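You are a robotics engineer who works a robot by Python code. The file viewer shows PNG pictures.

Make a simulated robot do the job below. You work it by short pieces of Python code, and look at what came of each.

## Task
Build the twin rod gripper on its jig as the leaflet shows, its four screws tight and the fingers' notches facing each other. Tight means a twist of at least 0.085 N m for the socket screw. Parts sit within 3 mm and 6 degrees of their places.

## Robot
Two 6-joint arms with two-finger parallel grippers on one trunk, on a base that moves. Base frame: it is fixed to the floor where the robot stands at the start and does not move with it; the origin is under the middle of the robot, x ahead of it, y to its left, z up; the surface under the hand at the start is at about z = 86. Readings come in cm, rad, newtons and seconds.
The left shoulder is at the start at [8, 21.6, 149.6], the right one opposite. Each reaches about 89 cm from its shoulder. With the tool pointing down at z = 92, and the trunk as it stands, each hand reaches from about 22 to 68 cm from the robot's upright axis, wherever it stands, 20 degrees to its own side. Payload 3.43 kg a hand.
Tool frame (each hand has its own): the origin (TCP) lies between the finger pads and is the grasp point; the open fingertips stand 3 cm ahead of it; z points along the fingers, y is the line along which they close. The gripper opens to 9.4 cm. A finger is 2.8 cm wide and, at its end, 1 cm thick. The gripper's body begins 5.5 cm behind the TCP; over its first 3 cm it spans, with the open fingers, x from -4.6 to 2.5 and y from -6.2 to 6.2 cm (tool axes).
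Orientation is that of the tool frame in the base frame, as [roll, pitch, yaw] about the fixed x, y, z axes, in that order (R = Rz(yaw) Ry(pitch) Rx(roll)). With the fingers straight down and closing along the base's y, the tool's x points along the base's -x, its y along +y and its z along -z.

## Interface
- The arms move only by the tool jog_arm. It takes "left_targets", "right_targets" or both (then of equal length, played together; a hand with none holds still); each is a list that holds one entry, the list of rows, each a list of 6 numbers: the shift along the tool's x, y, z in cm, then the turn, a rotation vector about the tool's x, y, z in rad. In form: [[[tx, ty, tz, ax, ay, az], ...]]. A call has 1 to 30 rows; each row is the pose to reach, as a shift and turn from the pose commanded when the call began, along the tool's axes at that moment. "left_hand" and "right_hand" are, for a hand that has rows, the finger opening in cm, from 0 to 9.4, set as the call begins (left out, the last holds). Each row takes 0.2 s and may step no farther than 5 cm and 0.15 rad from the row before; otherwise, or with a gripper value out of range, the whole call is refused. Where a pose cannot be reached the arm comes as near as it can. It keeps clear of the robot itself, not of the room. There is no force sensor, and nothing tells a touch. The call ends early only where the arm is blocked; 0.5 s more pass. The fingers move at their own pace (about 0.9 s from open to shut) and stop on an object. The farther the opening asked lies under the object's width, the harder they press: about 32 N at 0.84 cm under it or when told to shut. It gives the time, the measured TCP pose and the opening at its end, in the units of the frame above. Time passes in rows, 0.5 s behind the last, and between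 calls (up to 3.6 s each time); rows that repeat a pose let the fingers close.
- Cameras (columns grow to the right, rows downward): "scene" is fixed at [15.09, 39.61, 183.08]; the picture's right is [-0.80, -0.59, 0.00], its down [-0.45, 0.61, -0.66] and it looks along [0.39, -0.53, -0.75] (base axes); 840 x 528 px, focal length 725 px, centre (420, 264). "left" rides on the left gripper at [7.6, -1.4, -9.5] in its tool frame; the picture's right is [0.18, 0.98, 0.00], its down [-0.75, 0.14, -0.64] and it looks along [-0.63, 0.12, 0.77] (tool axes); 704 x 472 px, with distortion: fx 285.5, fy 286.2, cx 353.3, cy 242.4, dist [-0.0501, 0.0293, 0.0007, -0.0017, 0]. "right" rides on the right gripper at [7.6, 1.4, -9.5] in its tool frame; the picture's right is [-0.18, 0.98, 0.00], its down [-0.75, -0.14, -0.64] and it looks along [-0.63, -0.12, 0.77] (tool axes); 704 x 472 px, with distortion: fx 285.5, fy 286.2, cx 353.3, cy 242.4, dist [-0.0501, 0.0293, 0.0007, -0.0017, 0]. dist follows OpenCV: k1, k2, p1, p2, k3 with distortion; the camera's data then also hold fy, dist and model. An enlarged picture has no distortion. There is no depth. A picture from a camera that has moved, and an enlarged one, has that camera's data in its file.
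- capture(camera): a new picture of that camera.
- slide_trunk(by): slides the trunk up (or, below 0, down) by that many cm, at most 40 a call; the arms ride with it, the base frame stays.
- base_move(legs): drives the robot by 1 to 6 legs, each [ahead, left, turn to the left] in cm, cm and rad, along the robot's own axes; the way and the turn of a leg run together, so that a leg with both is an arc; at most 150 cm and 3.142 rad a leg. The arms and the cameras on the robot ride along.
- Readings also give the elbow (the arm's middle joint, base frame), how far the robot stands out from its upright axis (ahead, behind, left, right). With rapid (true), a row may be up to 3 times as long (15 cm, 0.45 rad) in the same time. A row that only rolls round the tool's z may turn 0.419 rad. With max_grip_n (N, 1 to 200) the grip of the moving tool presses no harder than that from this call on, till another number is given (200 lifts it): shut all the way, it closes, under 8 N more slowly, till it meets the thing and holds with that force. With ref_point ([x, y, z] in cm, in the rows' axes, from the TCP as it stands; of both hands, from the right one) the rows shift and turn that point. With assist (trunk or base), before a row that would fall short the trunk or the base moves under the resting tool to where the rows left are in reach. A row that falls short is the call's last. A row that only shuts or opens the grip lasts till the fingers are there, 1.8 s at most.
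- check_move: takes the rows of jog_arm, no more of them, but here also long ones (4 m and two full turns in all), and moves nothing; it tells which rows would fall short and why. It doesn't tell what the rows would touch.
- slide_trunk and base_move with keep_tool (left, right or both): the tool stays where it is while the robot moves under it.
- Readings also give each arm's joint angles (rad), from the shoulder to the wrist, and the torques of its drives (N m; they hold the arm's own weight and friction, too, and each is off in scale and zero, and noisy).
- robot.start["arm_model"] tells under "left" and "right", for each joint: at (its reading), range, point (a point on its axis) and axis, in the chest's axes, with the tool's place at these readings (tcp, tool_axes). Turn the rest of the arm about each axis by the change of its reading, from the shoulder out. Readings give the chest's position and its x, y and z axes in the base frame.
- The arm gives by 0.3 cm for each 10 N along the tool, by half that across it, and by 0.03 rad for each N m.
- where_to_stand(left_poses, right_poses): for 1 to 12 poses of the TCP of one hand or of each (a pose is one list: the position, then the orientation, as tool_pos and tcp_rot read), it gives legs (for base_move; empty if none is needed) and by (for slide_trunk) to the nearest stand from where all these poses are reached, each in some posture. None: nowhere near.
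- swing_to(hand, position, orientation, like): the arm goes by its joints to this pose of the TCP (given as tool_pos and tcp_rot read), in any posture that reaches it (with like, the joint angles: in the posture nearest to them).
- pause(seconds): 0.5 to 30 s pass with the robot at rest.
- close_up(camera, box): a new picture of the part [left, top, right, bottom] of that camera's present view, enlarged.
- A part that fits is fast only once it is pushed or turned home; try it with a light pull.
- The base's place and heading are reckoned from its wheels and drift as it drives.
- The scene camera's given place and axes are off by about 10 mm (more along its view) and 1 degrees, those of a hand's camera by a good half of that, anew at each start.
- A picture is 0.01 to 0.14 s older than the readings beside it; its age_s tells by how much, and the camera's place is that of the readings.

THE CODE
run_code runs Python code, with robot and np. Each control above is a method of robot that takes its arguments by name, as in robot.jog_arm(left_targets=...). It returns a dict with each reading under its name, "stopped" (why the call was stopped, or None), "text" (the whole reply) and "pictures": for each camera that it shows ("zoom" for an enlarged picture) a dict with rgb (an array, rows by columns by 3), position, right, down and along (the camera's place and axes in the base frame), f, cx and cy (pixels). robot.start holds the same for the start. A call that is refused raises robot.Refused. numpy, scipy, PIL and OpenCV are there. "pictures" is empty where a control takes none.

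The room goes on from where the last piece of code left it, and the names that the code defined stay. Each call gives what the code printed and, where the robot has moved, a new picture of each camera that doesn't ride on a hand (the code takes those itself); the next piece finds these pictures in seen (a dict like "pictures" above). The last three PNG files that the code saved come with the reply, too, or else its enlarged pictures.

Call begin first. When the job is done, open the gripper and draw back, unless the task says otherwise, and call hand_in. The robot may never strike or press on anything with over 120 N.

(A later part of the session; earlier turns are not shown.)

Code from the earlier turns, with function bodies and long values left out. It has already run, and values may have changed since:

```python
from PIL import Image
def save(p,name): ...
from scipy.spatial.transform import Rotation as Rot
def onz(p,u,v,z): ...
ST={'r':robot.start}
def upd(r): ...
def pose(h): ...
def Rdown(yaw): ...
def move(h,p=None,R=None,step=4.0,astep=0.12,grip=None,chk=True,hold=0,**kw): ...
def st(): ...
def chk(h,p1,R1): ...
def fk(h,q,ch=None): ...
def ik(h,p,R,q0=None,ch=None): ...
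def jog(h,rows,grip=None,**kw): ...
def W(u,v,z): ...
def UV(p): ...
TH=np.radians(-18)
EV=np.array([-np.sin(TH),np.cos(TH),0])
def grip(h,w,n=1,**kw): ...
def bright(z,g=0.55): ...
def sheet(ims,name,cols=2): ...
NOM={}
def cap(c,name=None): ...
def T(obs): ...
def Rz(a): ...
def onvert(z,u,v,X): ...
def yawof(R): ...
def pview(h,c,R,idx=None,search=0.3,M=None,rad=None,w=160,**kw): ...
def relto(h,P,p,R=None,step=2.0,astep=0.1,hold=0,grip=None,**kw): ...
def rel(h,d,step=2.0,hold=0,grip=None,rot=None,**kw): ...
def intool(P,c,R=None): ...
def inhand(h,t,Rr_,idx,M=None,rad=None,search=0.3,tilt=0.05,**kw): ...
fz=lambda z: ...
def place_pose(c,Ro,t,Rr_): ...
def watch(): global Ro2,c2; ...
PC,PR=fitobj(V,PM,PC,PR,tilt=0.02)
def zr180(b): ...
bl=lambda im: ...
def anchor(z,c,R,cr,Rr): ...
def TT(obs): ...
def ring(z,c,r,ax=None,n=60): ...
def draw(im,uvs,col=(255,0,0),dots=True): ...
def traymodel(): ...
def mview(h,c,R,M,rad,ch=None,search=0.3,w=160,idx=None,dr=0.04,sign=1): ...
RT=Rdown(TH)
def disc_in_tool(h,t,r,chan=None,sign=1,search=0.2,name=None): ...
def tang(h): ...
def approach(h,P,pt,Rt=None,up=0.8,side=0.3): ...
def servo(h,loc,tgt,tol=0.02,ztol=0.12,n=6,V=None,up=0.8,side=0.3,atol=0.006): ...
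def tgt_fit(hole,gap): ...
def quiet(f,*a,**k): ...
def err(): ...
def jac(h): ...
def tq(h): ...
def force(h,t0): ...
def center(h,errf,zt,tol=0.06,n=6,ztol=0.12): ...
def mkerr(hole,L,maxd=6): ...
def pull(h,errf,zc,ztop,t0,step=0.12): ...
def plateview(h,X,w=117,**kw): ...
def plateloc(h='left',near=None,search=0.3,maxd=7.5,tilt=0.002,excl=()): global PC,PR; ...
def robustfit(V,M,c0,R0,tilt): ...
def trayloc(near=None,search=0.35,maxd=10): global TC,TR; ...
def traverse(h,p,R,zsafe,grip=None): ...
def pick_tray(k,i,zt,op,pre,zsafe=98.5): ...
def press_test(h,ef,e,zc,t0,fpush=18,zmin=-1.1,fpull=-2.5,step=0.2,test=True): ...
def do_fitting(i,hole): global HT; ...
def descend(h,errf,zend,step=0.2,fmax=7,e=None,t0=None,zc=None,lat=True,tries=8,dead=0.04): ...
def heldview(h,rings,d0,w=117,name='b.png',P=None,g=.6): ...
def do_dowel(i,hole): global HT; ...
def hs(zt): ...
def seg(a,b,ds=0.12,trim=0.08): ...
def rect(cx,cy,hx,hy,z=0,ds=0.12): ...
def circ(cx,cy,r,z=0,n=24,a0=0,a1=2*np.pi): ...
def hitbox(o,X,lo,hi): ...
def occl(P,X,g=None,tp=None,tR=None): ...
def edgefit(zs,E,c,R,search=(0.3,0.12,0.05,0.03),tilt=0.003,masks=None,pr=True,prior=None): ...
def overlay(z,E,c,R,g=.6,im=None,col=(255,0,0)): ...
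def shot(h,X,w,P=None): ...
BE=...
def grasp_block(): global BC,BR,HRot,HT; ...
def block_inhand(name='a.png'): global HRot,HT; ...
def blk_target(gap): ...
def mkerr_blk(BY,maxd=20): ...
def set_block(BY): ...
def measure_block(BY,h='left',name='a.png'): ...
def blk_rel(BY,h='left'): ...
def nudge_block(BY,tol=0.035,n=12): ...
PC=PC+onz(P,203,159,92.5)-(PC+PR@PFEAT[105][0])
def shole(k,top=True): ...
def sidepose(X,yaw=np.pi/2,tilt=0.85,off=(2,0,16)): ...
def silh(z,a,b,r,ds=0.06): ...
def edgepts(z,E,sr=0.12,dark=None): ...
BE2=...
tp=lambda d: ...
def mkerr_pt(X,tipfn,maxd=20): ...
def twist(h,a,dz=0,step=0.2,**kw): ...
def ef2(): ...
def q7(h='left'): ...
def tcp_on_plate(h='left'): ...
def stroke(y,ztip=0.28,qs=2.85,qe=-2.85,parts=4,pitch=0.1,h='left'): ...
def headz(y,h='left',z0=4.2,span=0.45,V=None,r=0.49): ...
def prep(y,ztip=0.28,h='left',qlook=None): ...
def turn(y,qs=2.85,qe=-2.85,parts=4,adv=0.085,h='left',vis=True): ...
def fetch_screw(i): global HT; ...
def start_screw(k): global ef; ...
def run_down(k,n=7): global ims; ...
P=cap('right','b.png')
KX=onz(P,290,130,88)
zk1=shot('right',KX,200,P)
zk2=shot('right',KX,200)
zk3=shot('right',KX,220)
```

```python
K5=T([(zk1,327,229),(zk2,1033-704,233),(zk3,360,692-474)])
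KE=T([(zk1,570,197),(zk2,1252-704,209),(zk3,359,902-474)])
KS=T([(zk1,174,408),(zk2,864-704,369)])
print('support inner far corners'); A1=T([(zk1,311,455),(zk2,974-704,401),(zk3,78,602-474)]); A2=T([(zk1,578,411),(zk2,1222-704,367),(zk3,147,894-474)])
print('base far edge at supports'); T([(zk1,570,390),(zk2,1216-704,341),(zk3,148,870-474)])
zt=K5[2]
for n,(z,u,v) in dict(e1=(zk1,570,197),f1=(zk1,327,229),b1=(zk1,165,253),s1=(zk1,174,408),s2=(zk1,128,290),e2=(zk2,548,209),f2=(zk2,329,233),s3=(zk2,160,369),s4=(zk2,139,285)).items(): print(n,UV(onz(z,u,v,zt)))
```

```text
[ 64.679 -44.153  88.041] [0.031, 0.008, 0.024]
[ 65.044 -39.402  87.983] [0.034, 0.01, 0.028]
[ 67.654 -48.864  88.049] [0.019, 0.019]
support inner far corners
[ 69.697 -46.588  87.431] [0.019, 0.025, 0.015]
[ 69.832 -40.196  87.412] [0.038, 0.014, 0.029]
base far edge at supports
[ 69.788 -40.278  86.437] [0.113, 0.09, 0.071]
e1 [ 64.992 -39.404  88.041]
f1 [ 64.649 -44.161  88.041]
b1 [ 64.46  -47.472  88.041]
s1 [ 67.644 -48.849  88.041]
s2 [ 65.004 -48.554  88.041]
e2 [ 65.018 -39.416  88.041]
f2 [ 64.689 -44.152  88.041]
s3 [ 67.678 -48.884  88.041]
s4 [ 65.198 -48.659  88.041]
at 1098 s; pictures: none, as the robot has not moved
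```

```python
KL,KSL,KR=9.15,3.33,0.2887
def keyedges(cam,KL=None,KSL=None):
    KL=KL or globals()['KL']; KSL=KSL or globals()['KSL']; E=[]
    for axis,side,L in((1,0,KL),(0,1,KSL)):
        a=np.eye(3)[axis]; b=np.eye(3)[side]; n=np.eye(3)[2]
        vt=[KR*(np.cos(k*np.pi/3)*b+np.sin(k*np.pi/3)*n) for k in range(6)]
        fr=[((vt[k]+vt[(k+1)%6])@(cam-(vt[k]+vt[(k+1)%6])/2))>0 for k in range(6)]
        endf=cam@a>L
        for k in range(6):
            if fr[k]!=fr[k-1]: E.append(seg(vt[k]+0.95*a,vt[k]+(L-0.05)*a,0.12,0.03))
            if fr[k]!=endf: E.append(seg(vt[k]+L*a,vt[(k+1)%6]+L*a,0.045,0.04))
    return np.vstack(E)
def keyfit(zs,c,R,tilt=0.003,search=(0.25,0.1,0.05,0.03),pr=True,**kw):
    Es=[keyedges(R.T@(z['position']-c)) for z in zs]; E=np.vstack(Es); own=np.concatenate([[k]*len(e) for k,e in enumerate(Es)])
    extra=kw.pop('masks',None)
    def masks(z,X,c_,R_):
        m=own==[i for i,q in enumerate(zs) if q is z][0]
        return m if extra is None else m&extra(z,X,c_,R_)
    return edgefit(zs,E,c,R,search,tilt,masks,pr,**kw)
def keyover(z,c,R,g=.6): return overlay(z,keyedges(R.T@(z['position']-c)),c,R,g)
KC=W(64.34,-48.53,87.75); KRot=Rz(TH-np.radians(4.1))
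KC,KRot,q,_=keyfit([zk1,zk2,zk3],KC,KRot); KC0,KRot0=KC.copy(),KRot.copy()
sheet([keyover(z,KC,KRot) for z in (zk1,zk2)],'a.png')
RU=Rz(TH)
def handover(tilt,pr):
    s=RU@np.array([np.sin(tilt),0,-np.cos(tilt)]); zR=EV; yR=-s; xR=np.cross(yR,zR)
    RRh=np.c_[xR,yR,zR]; corner=pr+5.3*xR+2.4*zR; RLh=np.c_[xR,np.cross(s,xR),s]
    return RRh,corner,RLh
PRH=W(58,-12,104); RRh,corner,RLh=handover(np.radians(35),PRH)
for q0 in ([0,0,0,1.4,1.5,-1.5,0],[0,0,0,1.4,-1.5,1.5,0],[0,0,0,1.4,1.5,-1.5,2],[0,0,0,1.4,-1.5,1.5,2],[0,0,0,1.4,1.5,-1.5,-2],[0,0,0,1.4,-1.5,1.5,-2]): print('right',ik('right',PRH,RRh,q0))
for d in (1.7,6): print('left',ik('left',corner-d*RLh[:,2],RLh))
print('pickup',ik('right',KC+KRot@[0,5.3,2.4],Rdown(yawof(KRot)+np.pi/2)))
```

```text
edge [ 64.367 -48.54   87.781] rpy [-0.14 -0.2  -4.12] inl 287/568 med mm 0.115
right (array([ 0.133,  0.002,  0.   ,  1.401,  1.546, -1.713, -0.78 ]), np.float64(1.7361682651450185e-14))
right (array([ 0.133,  0.002,  0.   ,  1.401, -1.595,  1.713,  2.362]), np.float64(2.572210411788413e-10))
right (array([ 0.133,  0.002,  0.   ,  1.401,  1.546, -1.713, -0.78 ]), np.float64(2.180333219260432e-14))
right (array([ 0.133,  0.002,  0.   ,  1.401, -1.595,  1.713,  2.362]), np.float64(5.668167926735045e-12))
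right (array([ 0.133,  0.002,  0.   ,  1.401,  1.546, -1.713, -0.78 ]), np.float64(2.832030964444132e-12))
right (array([ 0.053, -0.08 ,  0.   ,  1.883, -1.867,  1.621, -3.002]), np.float64(14.029757773570935))
left (array([-0.978, -0.134,  0.   ,  2.023, -0.5  , -1.527,  0.919]), np.float64(9.559902468544647e-14))
left (array([-1.05 , -0.144,  0.   ,  2.146, -0.526, -1.659,  0.921]), np.float64(7.881199811031675e-11))
pickup (array([ 0.356,  0.236,  0.   ,  1.321, -0.   , -1.558, -1.866]), np.float64(1.9582271376190296e-14))
at 1098 s; pictures: a.png
```

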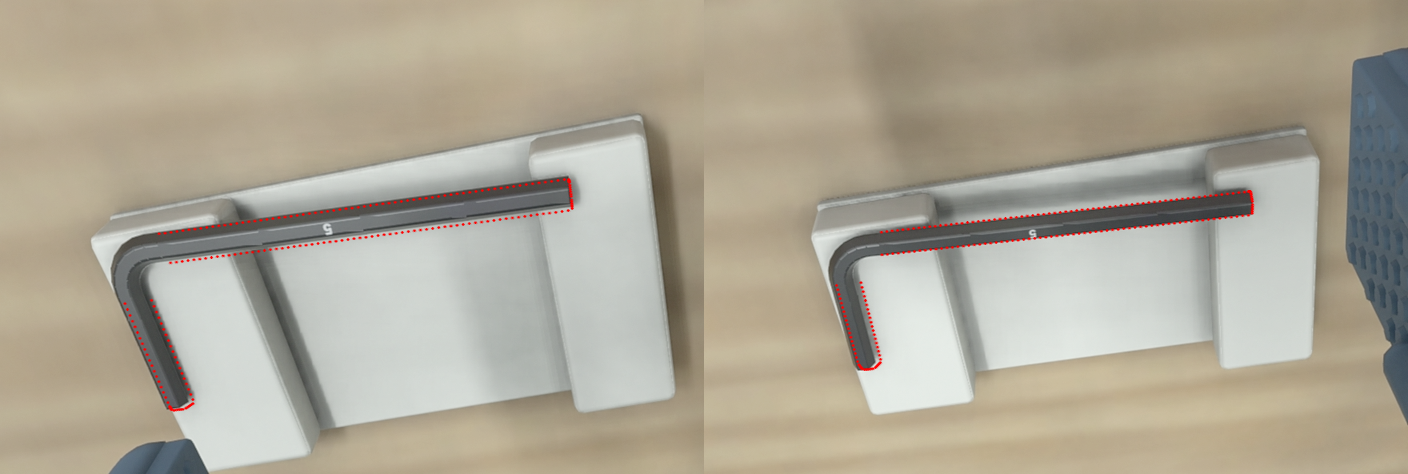

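```python
RK=Rdown(yawof(KRot)+np.pi/2); GK=np.array([0,5.3,0])
r=move('right',KC+KRot@GK+[0,0,6],RK,grip=2.6,step=2,hold=3)
def zprior(z0,R0,sz=0.04): return lambda c,R:np.r_[(c[2]-z0)/sz,Rot.from_matrix(R@R0.T).as_rotvec()[:2]/0.002]
def keyshot(h,c,R,w=300): return shot(h,c+R@[0.8,3.5,0],w)
z=keyshot('right',KC,KRot); KC,KRot,q,_=keyfit([z],KC,KRot,prior=zprior(87.78,KRot)); print(intool(z,KC+KRot@GK))
relto('right',z,KC+KRot@GK+[0,0,2.4],Rdown(yawof(KRot)+np.pi/2),step=0.8,hold=3)
for k in range(4):
    z=keyshot('right',KC,KRot); KC,KRot,q,_=keyfit([z],KC,KRot,prior=zprior(87.78,KRot)); t=intool(z,KC+KRot@GK); print(t)
    if abs(t[1])<0.08 and abs(t[0])<0.25 and abs(t[2]-2.4)<0.15: break
    jog('right',[[0.7*t[0],0.7*t[1],0.7*(t[2]-2.4),0,0,0]]*3)
Image.fromarray(keyover(z,KC,KRot)).save('a.png'); KT,KRt=intool(z,KC,KRot); PICKP,PICKR=z['tp'].copy(),z['tR'].copy()
```

```text
edge [ 64.467 -48.623  87.775] rpy [-0.12 -0.19 -4.03] inl 146/208 med mm 0.100
[-0.007  0.003  5.962]
  edge [ 64.37  -48.702  87.823] rpy [-0.06 -0.21 -4.11] inl 140/206 med mm 0.095
[ 0.019 -0.183  2.515]
  edge [ 64.388 -48.672  87.829] rpy [ 0.04 -0.21 -4.13] inl 141/208 med mm 0.086
[-0.07  -0.031  2.419]
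at 1102 s; pictures: scene, a.png
```

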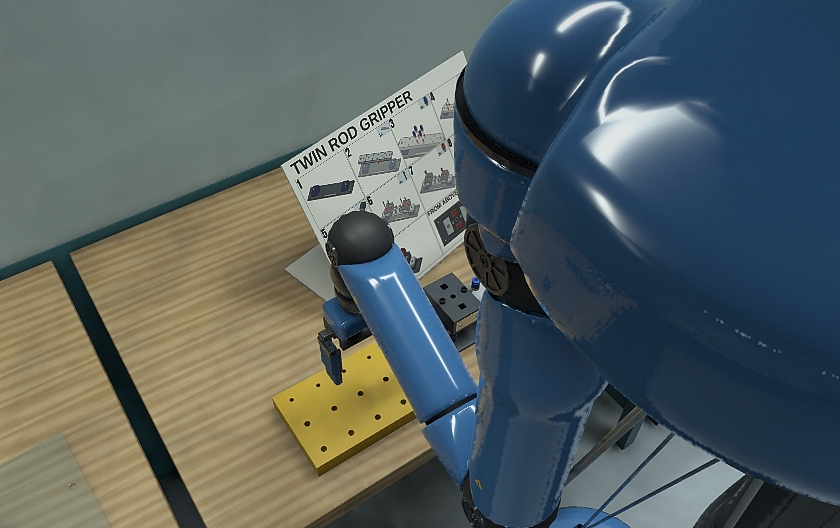

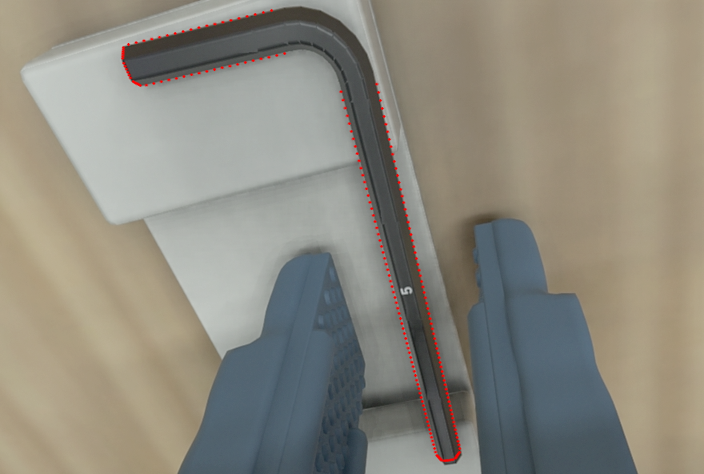

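```python
print(grip('right',1.0),grip('right',0))
rel('right',[0,0,1.5],step=0.3,hold=2); rel('right',[0,0,2.5],step=0.6,hold=2)
def key_inhand(h,t,Rr_,name='a.png',tilt=0.1,w=300,search=(0.3,0.15,0.07,0.04)):
    P=cap(h); c,R=P['tp']+P['tR']@t,P['tR']@Rr_; z=shot(h,c+R@[0.8,3.5,0],w,P); c0=c.copy(); R0=R.copy()
    pr=lambda c,R:np.r_[(c+R@GK-c0-R0@GK)/0.08,Rot.from_matrix(R@R0.T).as_rotvec()/tilt]
    c,R,q,_=keyfit([z],c,R,prior=pr,search=search); t2,R2=intool(z,c,R)
    print('key in hand',t2,'grip pt',t2+R2@GK,'rot',np.degrees(Rot.from_matrix(R2@Rr_.T).as_rotvec()).round(1)); Image.fromarray(keyover(z,c,R)).save(name); return t2,R2
KT,KRt=key_inhand('right',KT,KRt); print(ST['r']['right_grip_width'])
```

```text
1.04 0.47
  edge [ 64.302 -48.647  91.768] rpy [-1.04 -0.45 -4.58] inl 101/101 med mm 0.050
key in hand [5.229 0.017 2.472] grip pt [-0.07  -0.019  2.595] rot [0.2 1.1 0.5]
0.47
at 1106 s; pictures: scene, a.png
```

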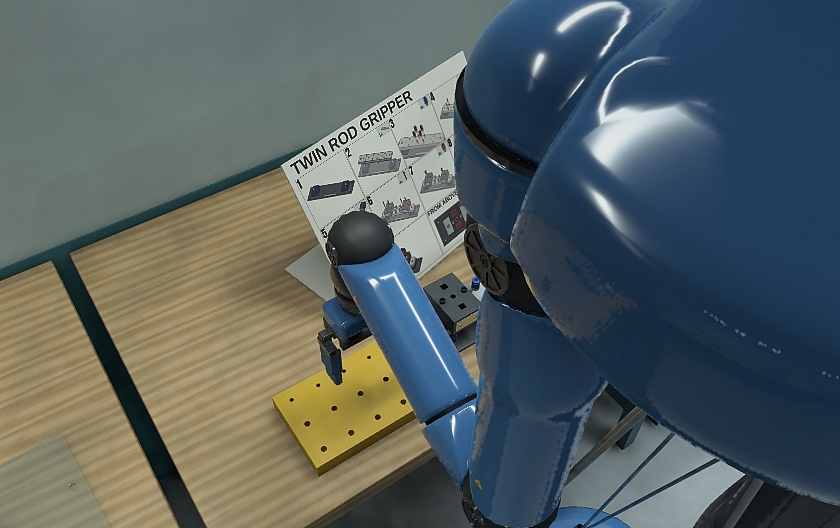

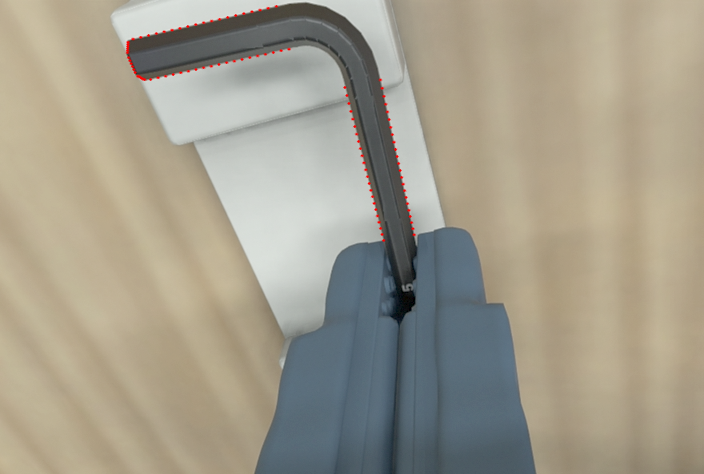

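```python
r=move('right',W(62,-41,101.5),RK,step=2)
def jpath(h,q1,n=20,q0=None):
    q0=np.array(ST['r'][h+'_joint angles']) if q0 is None else q0; return [fk(h,q0+(np.array(q1)-q0)*k/n) for k in range(n+1)]
def showpath(h,ps,every=3):
    for p,R in ps[::every]+[ps[-1]]:
        body=np.array([p+R@[x,y,-5.5] for x in(-4.6,2.5) for y in(-6.2,6.2)])
        print('tip',UV(p+R@[0,0,3]).round(1),'cam',UV(p+R@NOM[h][0]).round(1),'body zmin %.1f'%body[:,2].min())
def follow(h,ps,**kw):
    p0,R0=ps[0]; rows=[list(R0.T@(p-p0))+list(Rot.from_matrix(R0.T@R).as_rotvec()) for p,R in ps[1:]]
    return jog(h,rows+[rows[-1]]*2,**kw)
QH,e=ik('right',PRH,RRh,[0,0,0,1.4,1.5,-1.5,0]); ps=jpath('right',QH,24); showpath('right',ps)
```

```text
tip [ 62.1 -41.   98.5] cam [ 60.3 -48.5 111. ] body zmin 106.9
tip [ 62.5 -35.6  96.6] cam [ 60.1 -45.2 107.5] body zmin 104.4
tip [ 62.4 -30.2  95.6] cam [ 59.6 -41.6 104.5] body zmin 102.2
tip [ 61.9 -25.   95.4] cam [ 58.6 -37.7 102.1] body zmin 100.3
tip [ 61.1 -20.3  96.1] cam [ 57.3 -33.8 100.4] body zmin 98.9
tip [ 60.1 -16.2  97.4] cam [ 55.7 -30.1  99.5] body zmin 97.9
tip [ 59.3 -12.9  99.3] cam [ 54.1 -26.7  99.3] body zmin 97.3
tip [ 58.5 -10.5 101.6] cam [ 52.4 -23.8  99.8] body zmin 97.2
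tip [ 58.  -9. 104.] cam [ 51.  -21.5 100.8] body zmin 97.5
tip [ 58.  -9. 104.] cam [ 51.  -21.5 100.8] body zmin 97.5
at 1108 s; pictures: scene
```

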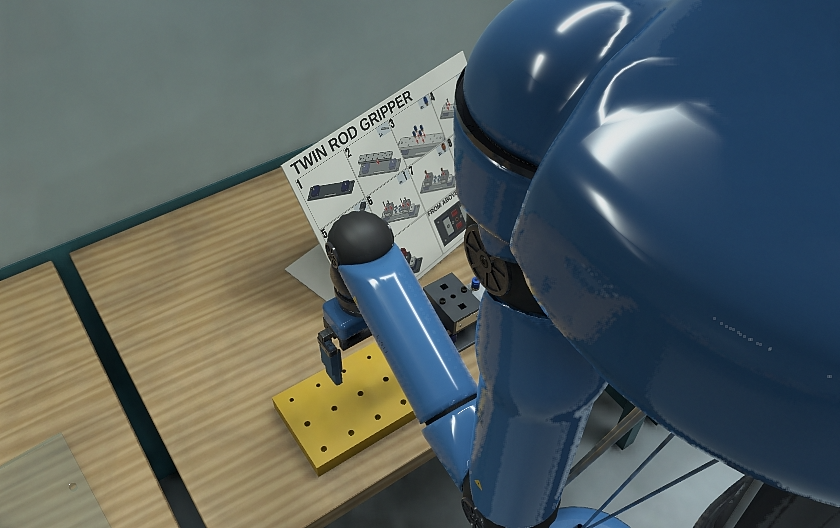

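```python
def cpath(p0,R0,p1,R1,n):
    rv=Rot.from_matrix(R0.T@R1).as_rotvec(); return [(p0+(p1-p0)*k/n,R0@Rot.from_rotvec(rv*k/n).as_matrix()) for k in range(n+1)]
p0,R0=pose('right'); ps=cpath(p0,R0,PRH,RRh,26)
q=np.array(ST['r']['right_joint angles']); worst=0; low=200
for k,(p,R) in enumerate(ps):
    q,e=ik('right',p,R,q); worst=max(worst,e); kp=[p+R@(KT+KRt@x) for x in([0,0,0],[3.4,0,0],[0,9.2,0])]; low=min(low,min(x[2] for x in kp))
    if k%4==0: print(q.round(2),round(e,3),[UV(x).round(1) for x in kp[:2]])
showpath('right',ps,5); print(worst,low)
if worst<0.02 and low>96:
    r=follow('right',ps); st(); KT,KRt=key_inhand('right',KT,KRt)
```

```text
[ 0.32  0.17  0.    1.77  0.   -1.94 -1.83] 0.0 [array([ 61.8, -46.1,  99. ]), array([ 65.2, -46.4,  99. ])]
[ 0.32  0.17  0.    1.73  0.21 -2.01 -1.63] 1.503 [array([ 60.3, -40.9,  98.4]), array([ 63.7, -41.5,  97.9])]
[ 0.32  0.16  0.    1.69  0.47 -2.01 -1.42] 2.926 [array([ 58.9, -35.4,  98.1]), array([ 62. , -36.2,  97.1])]
[ 0.31  0.14  0.    1.63  0.73 -2.01 -1.2 ] 2.863 [array([ 57.4, -29.7,  98.1]), array([ 60.4, -30.6,  96.6])]
[ 0.29  0.13  0.    1.56  0.98 -2.01 -1.01] 1.409 [array([ 56.1, -23.9,  98.5]), array([ 58.8, -24.7,  96.6])]
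[ 0.25  0.1   0.    1.49  1.2  -1.96 -0.87] 0.0 [array([ 55. , -18.1,  99.3]), array([ 57.4, -18.6,  96.9])]
[ 0.18  0.04  0.    1.43  1.43 -1.8  -0.8 ] 0.0 [array([ 54.1, -12.3, 100.4]), array([ 56.2, -12.6,  97.7])]
tip [ 62.2 -40.9  98.5] cam [ 60.4 -48.4 111. ] body zmin 106.9
tip [ 61.1 -34.5  99.1] cam [ 59.5 -45.  109.3] body zmin 105.5
tip [ 60.1 -28.1 100. ] cam [ 58.1 -40.8 107.2] body zmin 103.6
tip [ 59.3 -21.9 101.1] cam [ 56.2 -35.8 104.9] body zmin 101.4
tip [ 58.6 -15.9 102.4] cam [ 53.9 -29.8 102.7] body zmin 99.4
tip [ 58.1 -10.1 103.7] cam [ 51.5 -23.  101.1] body zmin 97.8
tip [ 58.  -9. 104.] cam [ 51.  -21.5 100.8] body zmin 97.5
3.080665903079524 96.53399670150912
at 1108 s; pictures: none, as the robot has not moved
```

```python
def stagepath(h,ways,keypts=None,dp=2.5,da=0.12):
    p,R=pose(h); q=np.array(ST['r'][h+'_joint angles']); worst=0; low=200; qm=0
    for p1,R1 in ways:
        n=int(max(np.linalg.norm(p1-p)/dp,Rot.from_matrix(R.T@R1).magnitude()/da))+1
        for pp,RR in cpath(p,R,p1,R1,n):
            q,e=ik(h,pp,RR,q); worst=max(worst,e); qm=max(qm,abs(q[5]))
            pts=[pp+RR@np.array(x) for x in [[0,0,3],[-4.6,6.2,-5.5],[-4.6,-6.2,-5.5],[2.5,6.2,-5.5],[2.5,-6.2,-5.5]]+([] if keypts is None else keypts)]
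            low=min(low,min(x[2] for x in pts),(pp+RR@NOM[h][0])[2]-3)
        p,R=p1,R1; print(UV(p).round(1),q.round(2),'worst %.3f low %.1f q5max %.2f'%(worst,low,qm))
    return worst,low
WAYS=[(W(62,-39,101.5),RT),(W(61,-36,105),RLh),(W(59,-24,105),RRh),(PRH,RRh)]
KP=lambda t,R:[t+R@x for x in([0,0,0],[3.4,0,0],[0,9.2,0])]
worst,low=stagepath('right',WAYS,KP(KT,KRt))
if worst<0.02 and low>96:
    for p,R in WAYS:
        r=move('right',p,R,step=2.5,astep=0.1); assert not r['stopped']
    upd(robot.pause(seconds=0.6)); KT,KRt=key_inhand('right',KT,KRt); cap('right','b.png')
```

```text
[ 62.  -39.  101.5] [ 0.28  0.15  0.    1.8  -0.   -1.94 -0.29] worst 0.000 low 98.5 q5max 1.94
[ 61. -36. 105.] [ 0.31 -0.21  0.    2.18  0.19 -1.38 -0.3 ] worst 0.000 low 98.5 q5max 1.94
[ 59. -24. 105.] [ 0.44  0.12  0.    1.29  1.5  -2.01 -0.79] worst 0.170 low 98.5 q5max 2.01
[ 58. -12. 104.] [ 0.13  0.    0.    1.4   1.55 -1.71 -0.78] worst 0.170 low 97.5 q5max 2.01
at 1108 s; pictures: none, as the robot has not moved
```

```python
WAYS=[(W(62,-39,101.5),RT),(W(61,-36,105),RLh),(W(58,-19,105),RRh),(PRH,RRh)]
worst,low=stagepath('right',WAYS,KP(KT,KRt))
if worst<0.02 and low>96:
    for p,R in WAYS:
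        r=move('right',p,R,step=2.5,astep=0.1); assert not r['stopped']
    upd(robot.pause(seconds=0.6)); KT,KRt=key_inhand('right',KT,KRt); cap('right','b.png')
```

```text
[ 62.  -39.  101.5] [ 0.28  0.15  0.    1.8  -0.   -1.94 -0.29] worst 0.000 low 98.5 q5max 1.94
[ 61. -36. 105.] [ 0.31 -0.21  0.    2.18  0.19 -1.38 -0.3 ] worst 0.000 low 98.5 q5max 1.94
[ 58. -19. 105.] [ 0.33  0.04  0.    1.39  1.52 -1.9  -0.76] worst 0.000 low 98.5 q5max 1.94
[ 58. -12. 104.] [ 0.13  0.    0.    1.4   1.55 -1.71 -0.78] worst 0.000 low 97.5 q5max 1.94
  edge [ 53.693  -9.794 101.308] rpy [83.72 55.89 -0.66] inl 68/103 med mm 0.051
key in hand [5.254 0.17  2.152] grip pt [-0.019  0.062  2.668] rot [0.2 4.2 0.8]
at 1118 s; pictures: scene, a.png, b.png
```

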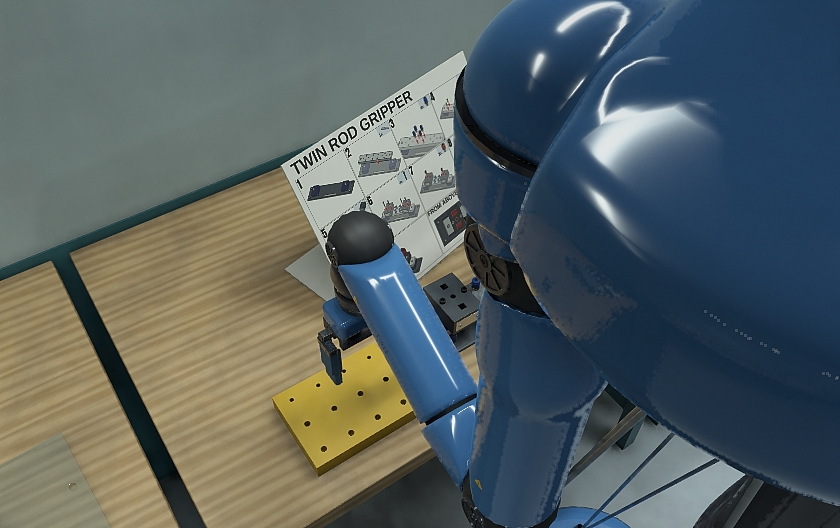

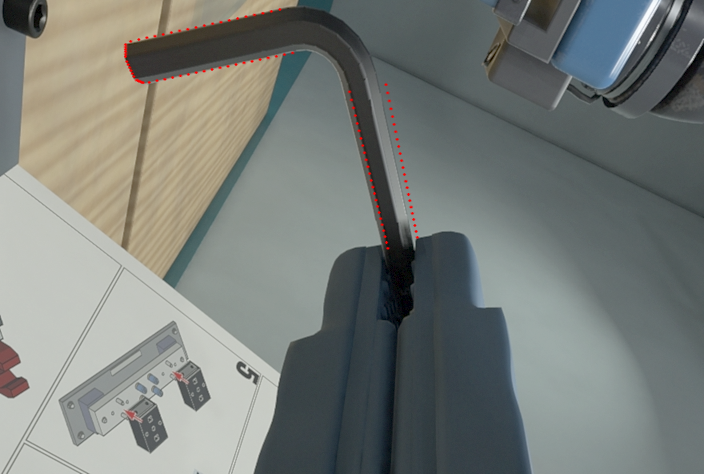

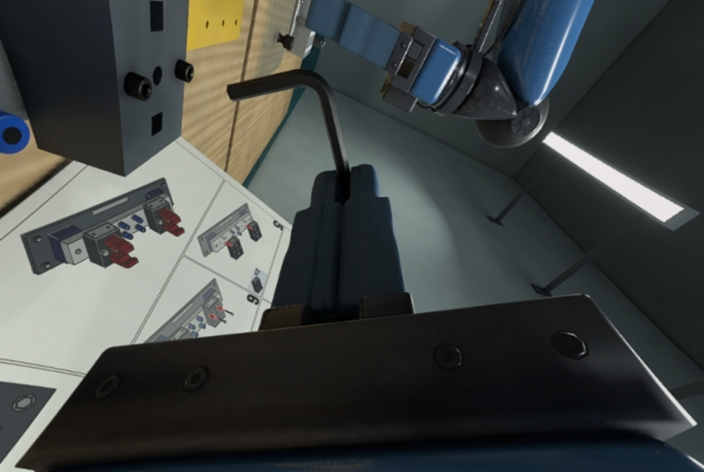

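```python
KT=np.array([5.23,0,2.43]); KRt=np.array([[0,-1,0],[-1,0,0],[0,0,-1.]]).T
Pr=cap('right'); KCw,KRw=Pr['tp']+Pr['tR']@KT,Pr['tR']@KRt
# key frame in the left tool: short leg along +z, long leg along -x
KRl=np.array([[0,0,1],[-1,0,0],np.cross([0,0,1],[-1,0,0])],float).T
RLg=KRw@KRl.T; print(RLg.T@RLh)
r=move('left',W(52,10,106),RLg,grip=2.6)
chk('left',KCw-6.5*RLg[:,2],RLg); 
```

```text
[[ 1.    -0.003  0.004]
 [ 0.003  1.    -0.002]
 [-0.004  0.002  1.   ]]
left hand would fall short: row 4 (row 4: the arm would meet the robot's body; short by 0.3 cm and 0.0 rad; no clear posture reaches the last pose from here; it does with the base -7.1 cm ahead and 7.1 to the left; it does with the tool turned by [-0.209, 0.07, -0.157] rad about the base axes; with assist the robot looks for a place from which the rows are in reach)
at 1120 s; pictures: scene
```

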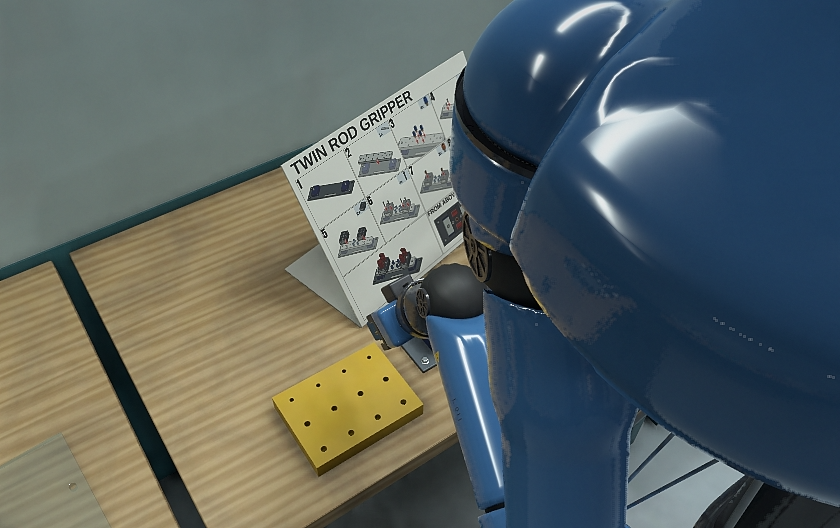

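```python
PRH=W(61,-8,104); r=move('right',PRH,RRh,step=1.5,hold=3)
Pr=cap('right'); KCw,KRw=Pr['tp']+Pr['tR']@KT,Pr['tR']@KRt; RLg=KRw@KRl.T
rr=chk('left',KCw-6.0*RLg[:,2],RLg)
if 'every row' in rr['text']:
    r=move('left',KCw-6.0*RLg[:,2],RLg,step=2,hold=3)
    Pr=cap('right','a.png'); Pl=cap('left'); KCw,KRw=Pr['tp']+Pr['tR']@KT,Pr['tR']@KRt
    zl=shot('left',KCw,200,Pl); zr=keyshot('right',KCw,KRw)
    sheet([keyover(zl,KCw,KRw),keyover(zr,KCw,KRw)],'b.png'); print(intool(Pl,KCw)); chk('left',KCw-1.6*RLg[:,2],RLg)
```

```text
every row is in reach
[-0.021 -0.155  6.067]
every row is in reach
at 1124 s; pictures: scene, a.png, b.png
```

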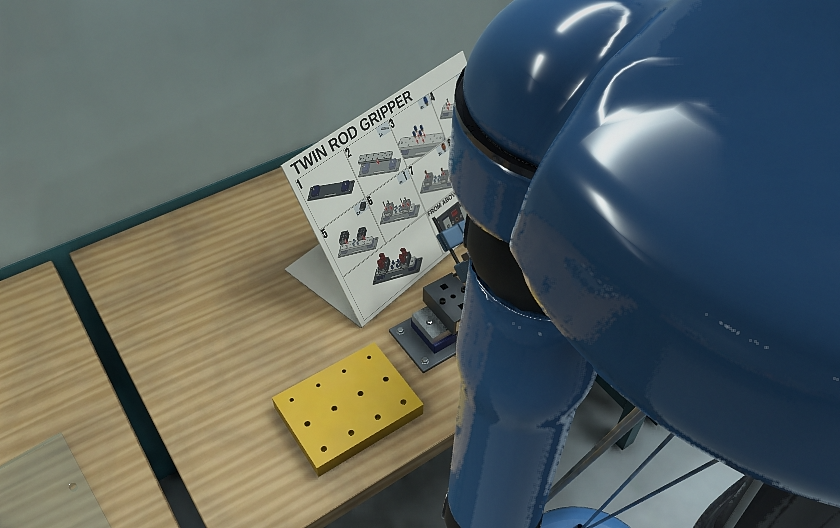

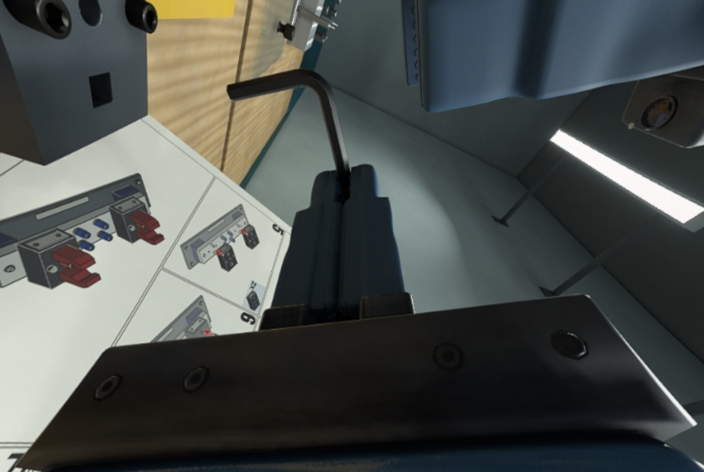

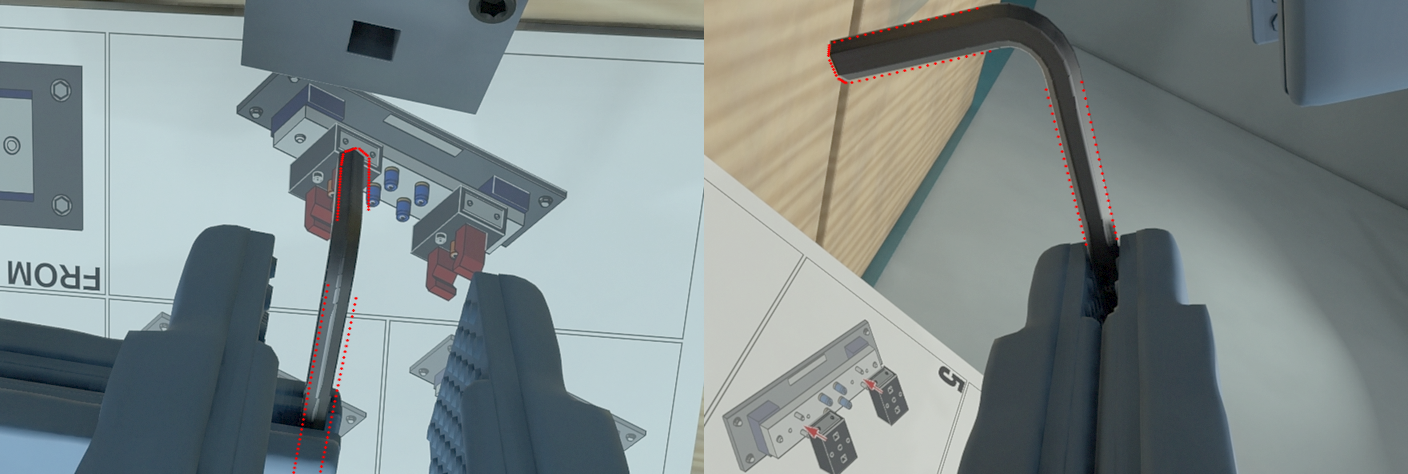

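```python
jog('left',[[-0.02,-0.245,0,0,0,0]]+[[-0.02,-0.245,4.47*k/6,0,0,0] for k in (1,2,3,4,5,6,6,6)])
Pr=cap('right','a.png'); Pl=cap('left'); KCw,KRw=Pr['tp']+Pr['tR']@KT,Pr['tR']@KRt; print(intool(Pl,KCw))
zl=shot('left',KCw,160,Pl); zr=keyshot('right',KCw,KRw)
ideal=(Pl['tp']+Pl['tR']@[0,0,1.6],Pl['tR']@KRl)
sheet([keyover(zl,*ideal),keyover(zr,KCw,KRw)],'b.png')
```

```text
[0.022 0.185 1.485]
at 1126 s; pictures: scene, a.png, b.png
```

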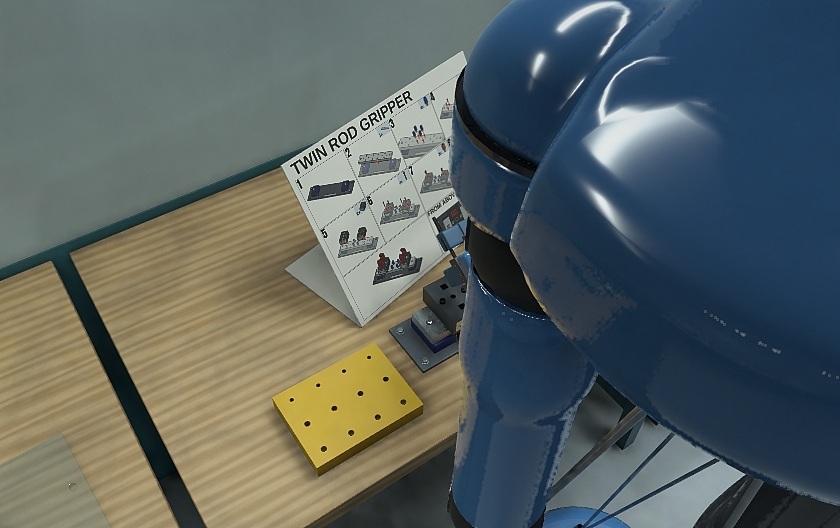

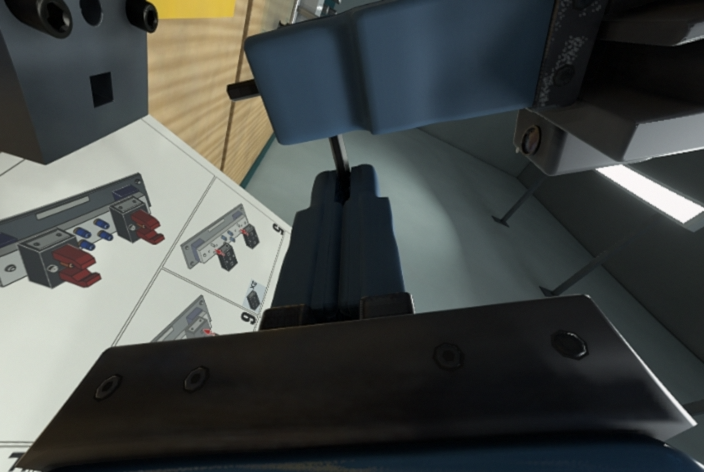

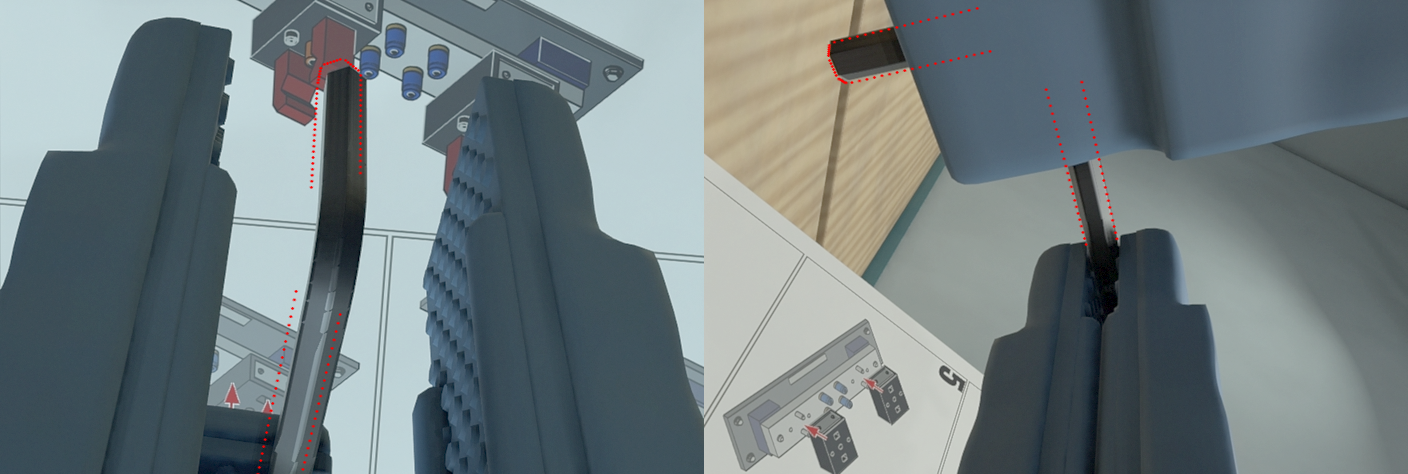

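```python
jog('left',[[0,0.08,0,0,0,0]]*3)
print(grip('left',0.95),grip('left',0))
Pr=cap('right'); Pl=cap('left'); HAND=(Pr['tp'].copy(),Pr['tR'].copy(),Pl['tp'].copy(),Pl['tR'].copy())
print(grip('right',2.6)); jog('right',[[0,0,-k,0,0,0] for k in (1,2,3,4,4,4)]); grip('right',9.4)
Pr=cap('right','a.png'); Pl=cap('left')
KTl=np.array([0,0,1.5]); c,R=Pl['tp']+Pl['tR']@KTl,Pl['tR']@KRl
zl=shot('left',c+R@[1.5,0,0],117,Pl); zr=shot('right',c+R@[1,3.5,0],300,Pr)
sheet([keyover(zl,c,R,.45),keyover(zr,c,R,.45)],'b.png'); print(ST['r']['left_grip_width'])
```

```text
0.97 0.45
2.55
0.44
at 1132 s; pictures: scene, a.png, b.png
```

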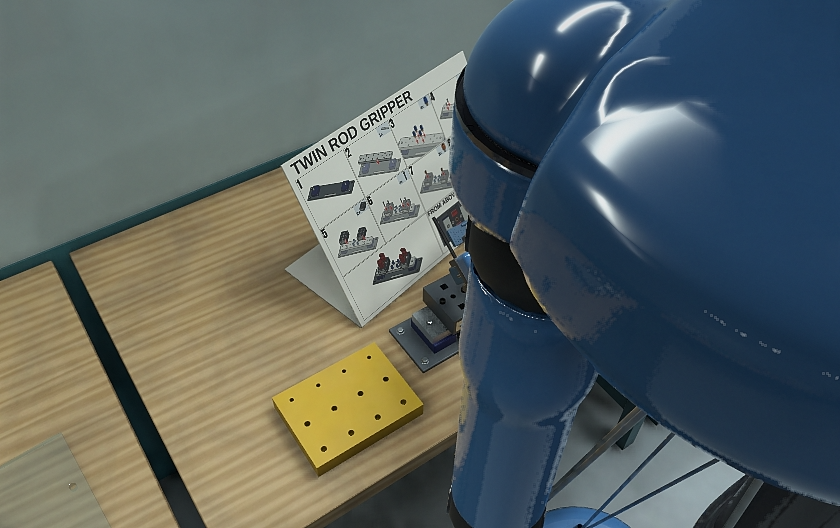

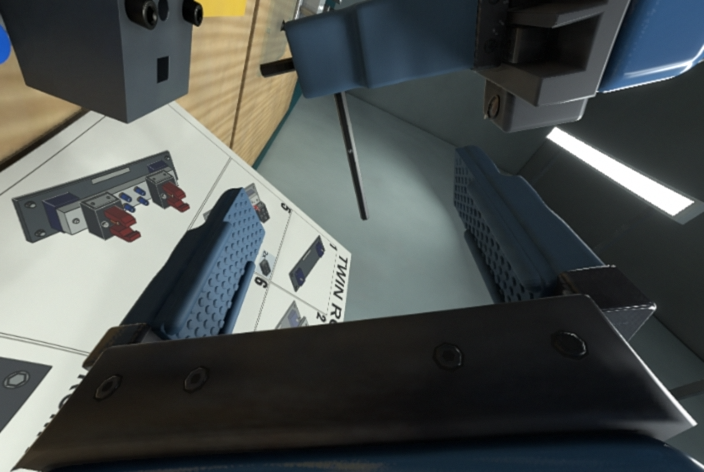

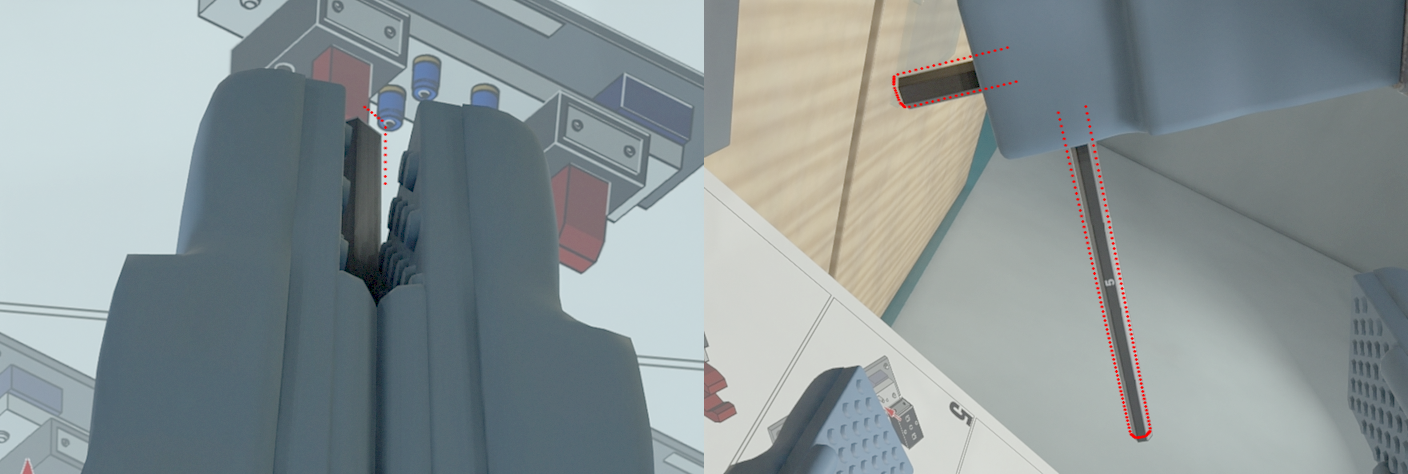

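```python
Xw=PC+PR@[0,-9.9,4.8]
ps,Rs=sidepose(Xw,1.3,0.7,(-4,0,12.5))
WAYS2=[(W(58,-22,105),RRh),(W(55,-35,103),Rs),(ps,Rs)]
worst,low=stagepath('right',WAYS2)
```

```text
[ 58. -22. 105.] [ 0.4   0.07  0.    1.35  1.5  -1.98 -0.77] worst 0.000 low 97.5 q5max 1.98
[ 55. -35. 103.] [ 0.62 -0.04  0.    1.9   0.73 -2.01 -1.65] worst 2.048 low 97.5 q5max 2.01
[ 54.5 -33.7 102.3] [ 0.6  -0.06  0.    1.91  0.73 -2.   -1.65] worst 2.048 low 97.5 q5max 2.01
at 1132 s; pictures: none, as the robot has not moved
```

```python
ps,Rs=sidepose(Xw,1.2,0.75,(-4.5,0,12.3))
WAYS2=[(W(58,-20,105),RRh),(W(59,-36,105),RLh),(ps,Rs)]
worst,low=stagepath('right',WAYS2)
if worst<0.02 and low>96:
    for p,R in WAYS2:
        r=move('right',p,R,step=2.5,astep=0.1); assert not r['stopped']
    r=move('left',W(56,-8,102),RT,step=2,astep=0.1)
    r=move('left',PC+PR@[0,-9.9,3.95+4.83+1.2],RT,step=2,hold=3)
    V=plateloc(near=np.array([0,-9.9]),maxd=20); Pl=V['P']; save(Pl,'a.png'); Pr=cap('right','b.png')
```

```text
[ 58. -20. 105.] [ 0.35  0.05  0.    1.37  1.52 -1.93 -0.77] worst 0.000 low 97.5 q5max 1.93
[ 59. -36. 105.] [ 0.34 -0.27  0.    2.22  0.2  -1.38 -0.33] worst 0.000 low 97.5 q5max 1.93
[ 53.3 -33.9 101.2] [ 0.66 -0.12  0.    1.91  0.77 -1.94 -1.64] worst 0.000 low 97.5 q5max 1.94
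  seen [(106, 1.0), (108, 1.0), (105, 1.0), (107, 1.0)]
  obj [ 57.694 -13.133  90.512] yaw -1.40 n 4 max 0.001
at 1144 s; pictures: scene, a.png, b.png
```

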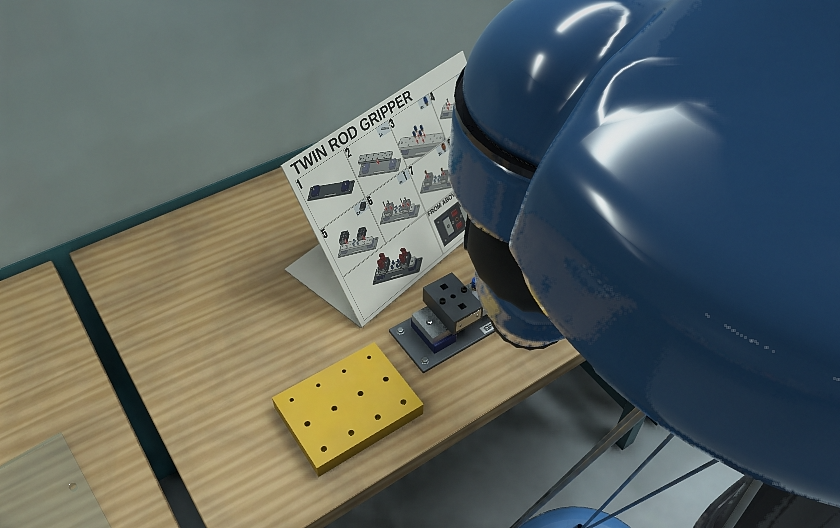

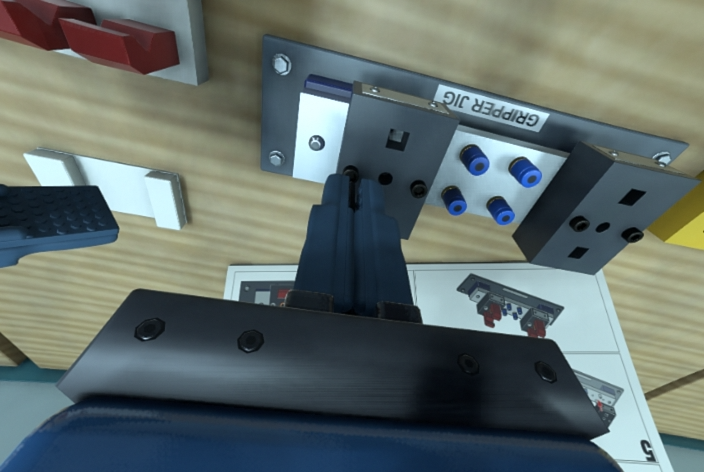

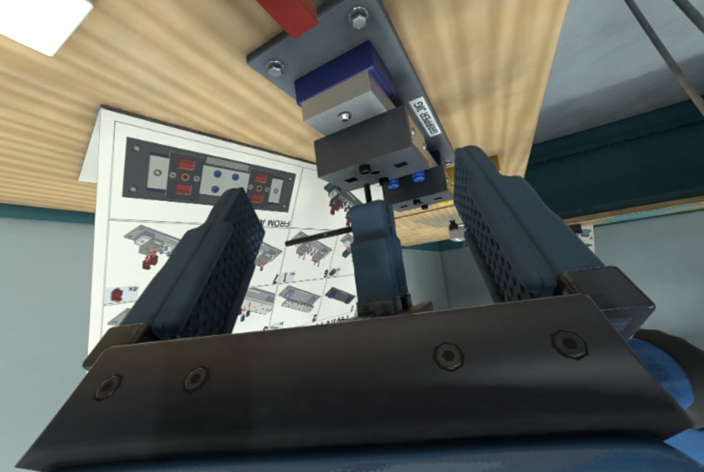

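```python
def both_views(y=-9.9,w=117):
    V=quiet(plateloc,near=np.array([0,y]),maxd=20); Pl=V['P']; Pr=cap('right')
    cB=PC+PR@[-0.05,-7.8,3.37]; zb=shot('left',cB,260,Pl); cB,RB_,q,_=edgefit([zb],BE,cB,PR,pr=False); 
    d=cB-Pl['position']; cB=cB+d*((PC[2]+3.37-cB[2])/d[2]); RB_=Rz(yawof(RB_))@Rz(-yawof(PR))@PR
    zr=shot('right',cB+[0,0,0.5],220,Pr); c2,R2,q,_=edgefit([zr],BE2,cB,RB_,tilt=0.004)
    X=PC+PR@[0,y,4.6]; A=lambda z:anchor(z,c2,R2,cB,RB_)
    return Pl,shot('left',X,90,Pl),A(shot('right',X,w,Pr)),A(shot('right',X+PR@[3.5,0,2.5],200,Pr))
Pl,zl,zr,zr2=both_views()
c,R=Pl['tp']+Pl['tR']@KTl,Pl['tR']@KRl; Sx=PC+PR@[0,-9.9,3.97]
ov=lambda z:draw(keyover(z,c,R,.45),[ring(z,Sx,0.5,n=24)],(0,255,0))
sheet([bright(zl,.45),bright(zr,.45),ov(zl),ov(zr)],'a.png'); Image.fromarray(ov(zr2)).save('b.png')
```

```text
edge [ 57.407 -21.037  93.998] rpy [ 0.26  0.03 -1.45] inl 242/332 med mm 0.072
at 1144 s; pictures: a.png, b.png
```

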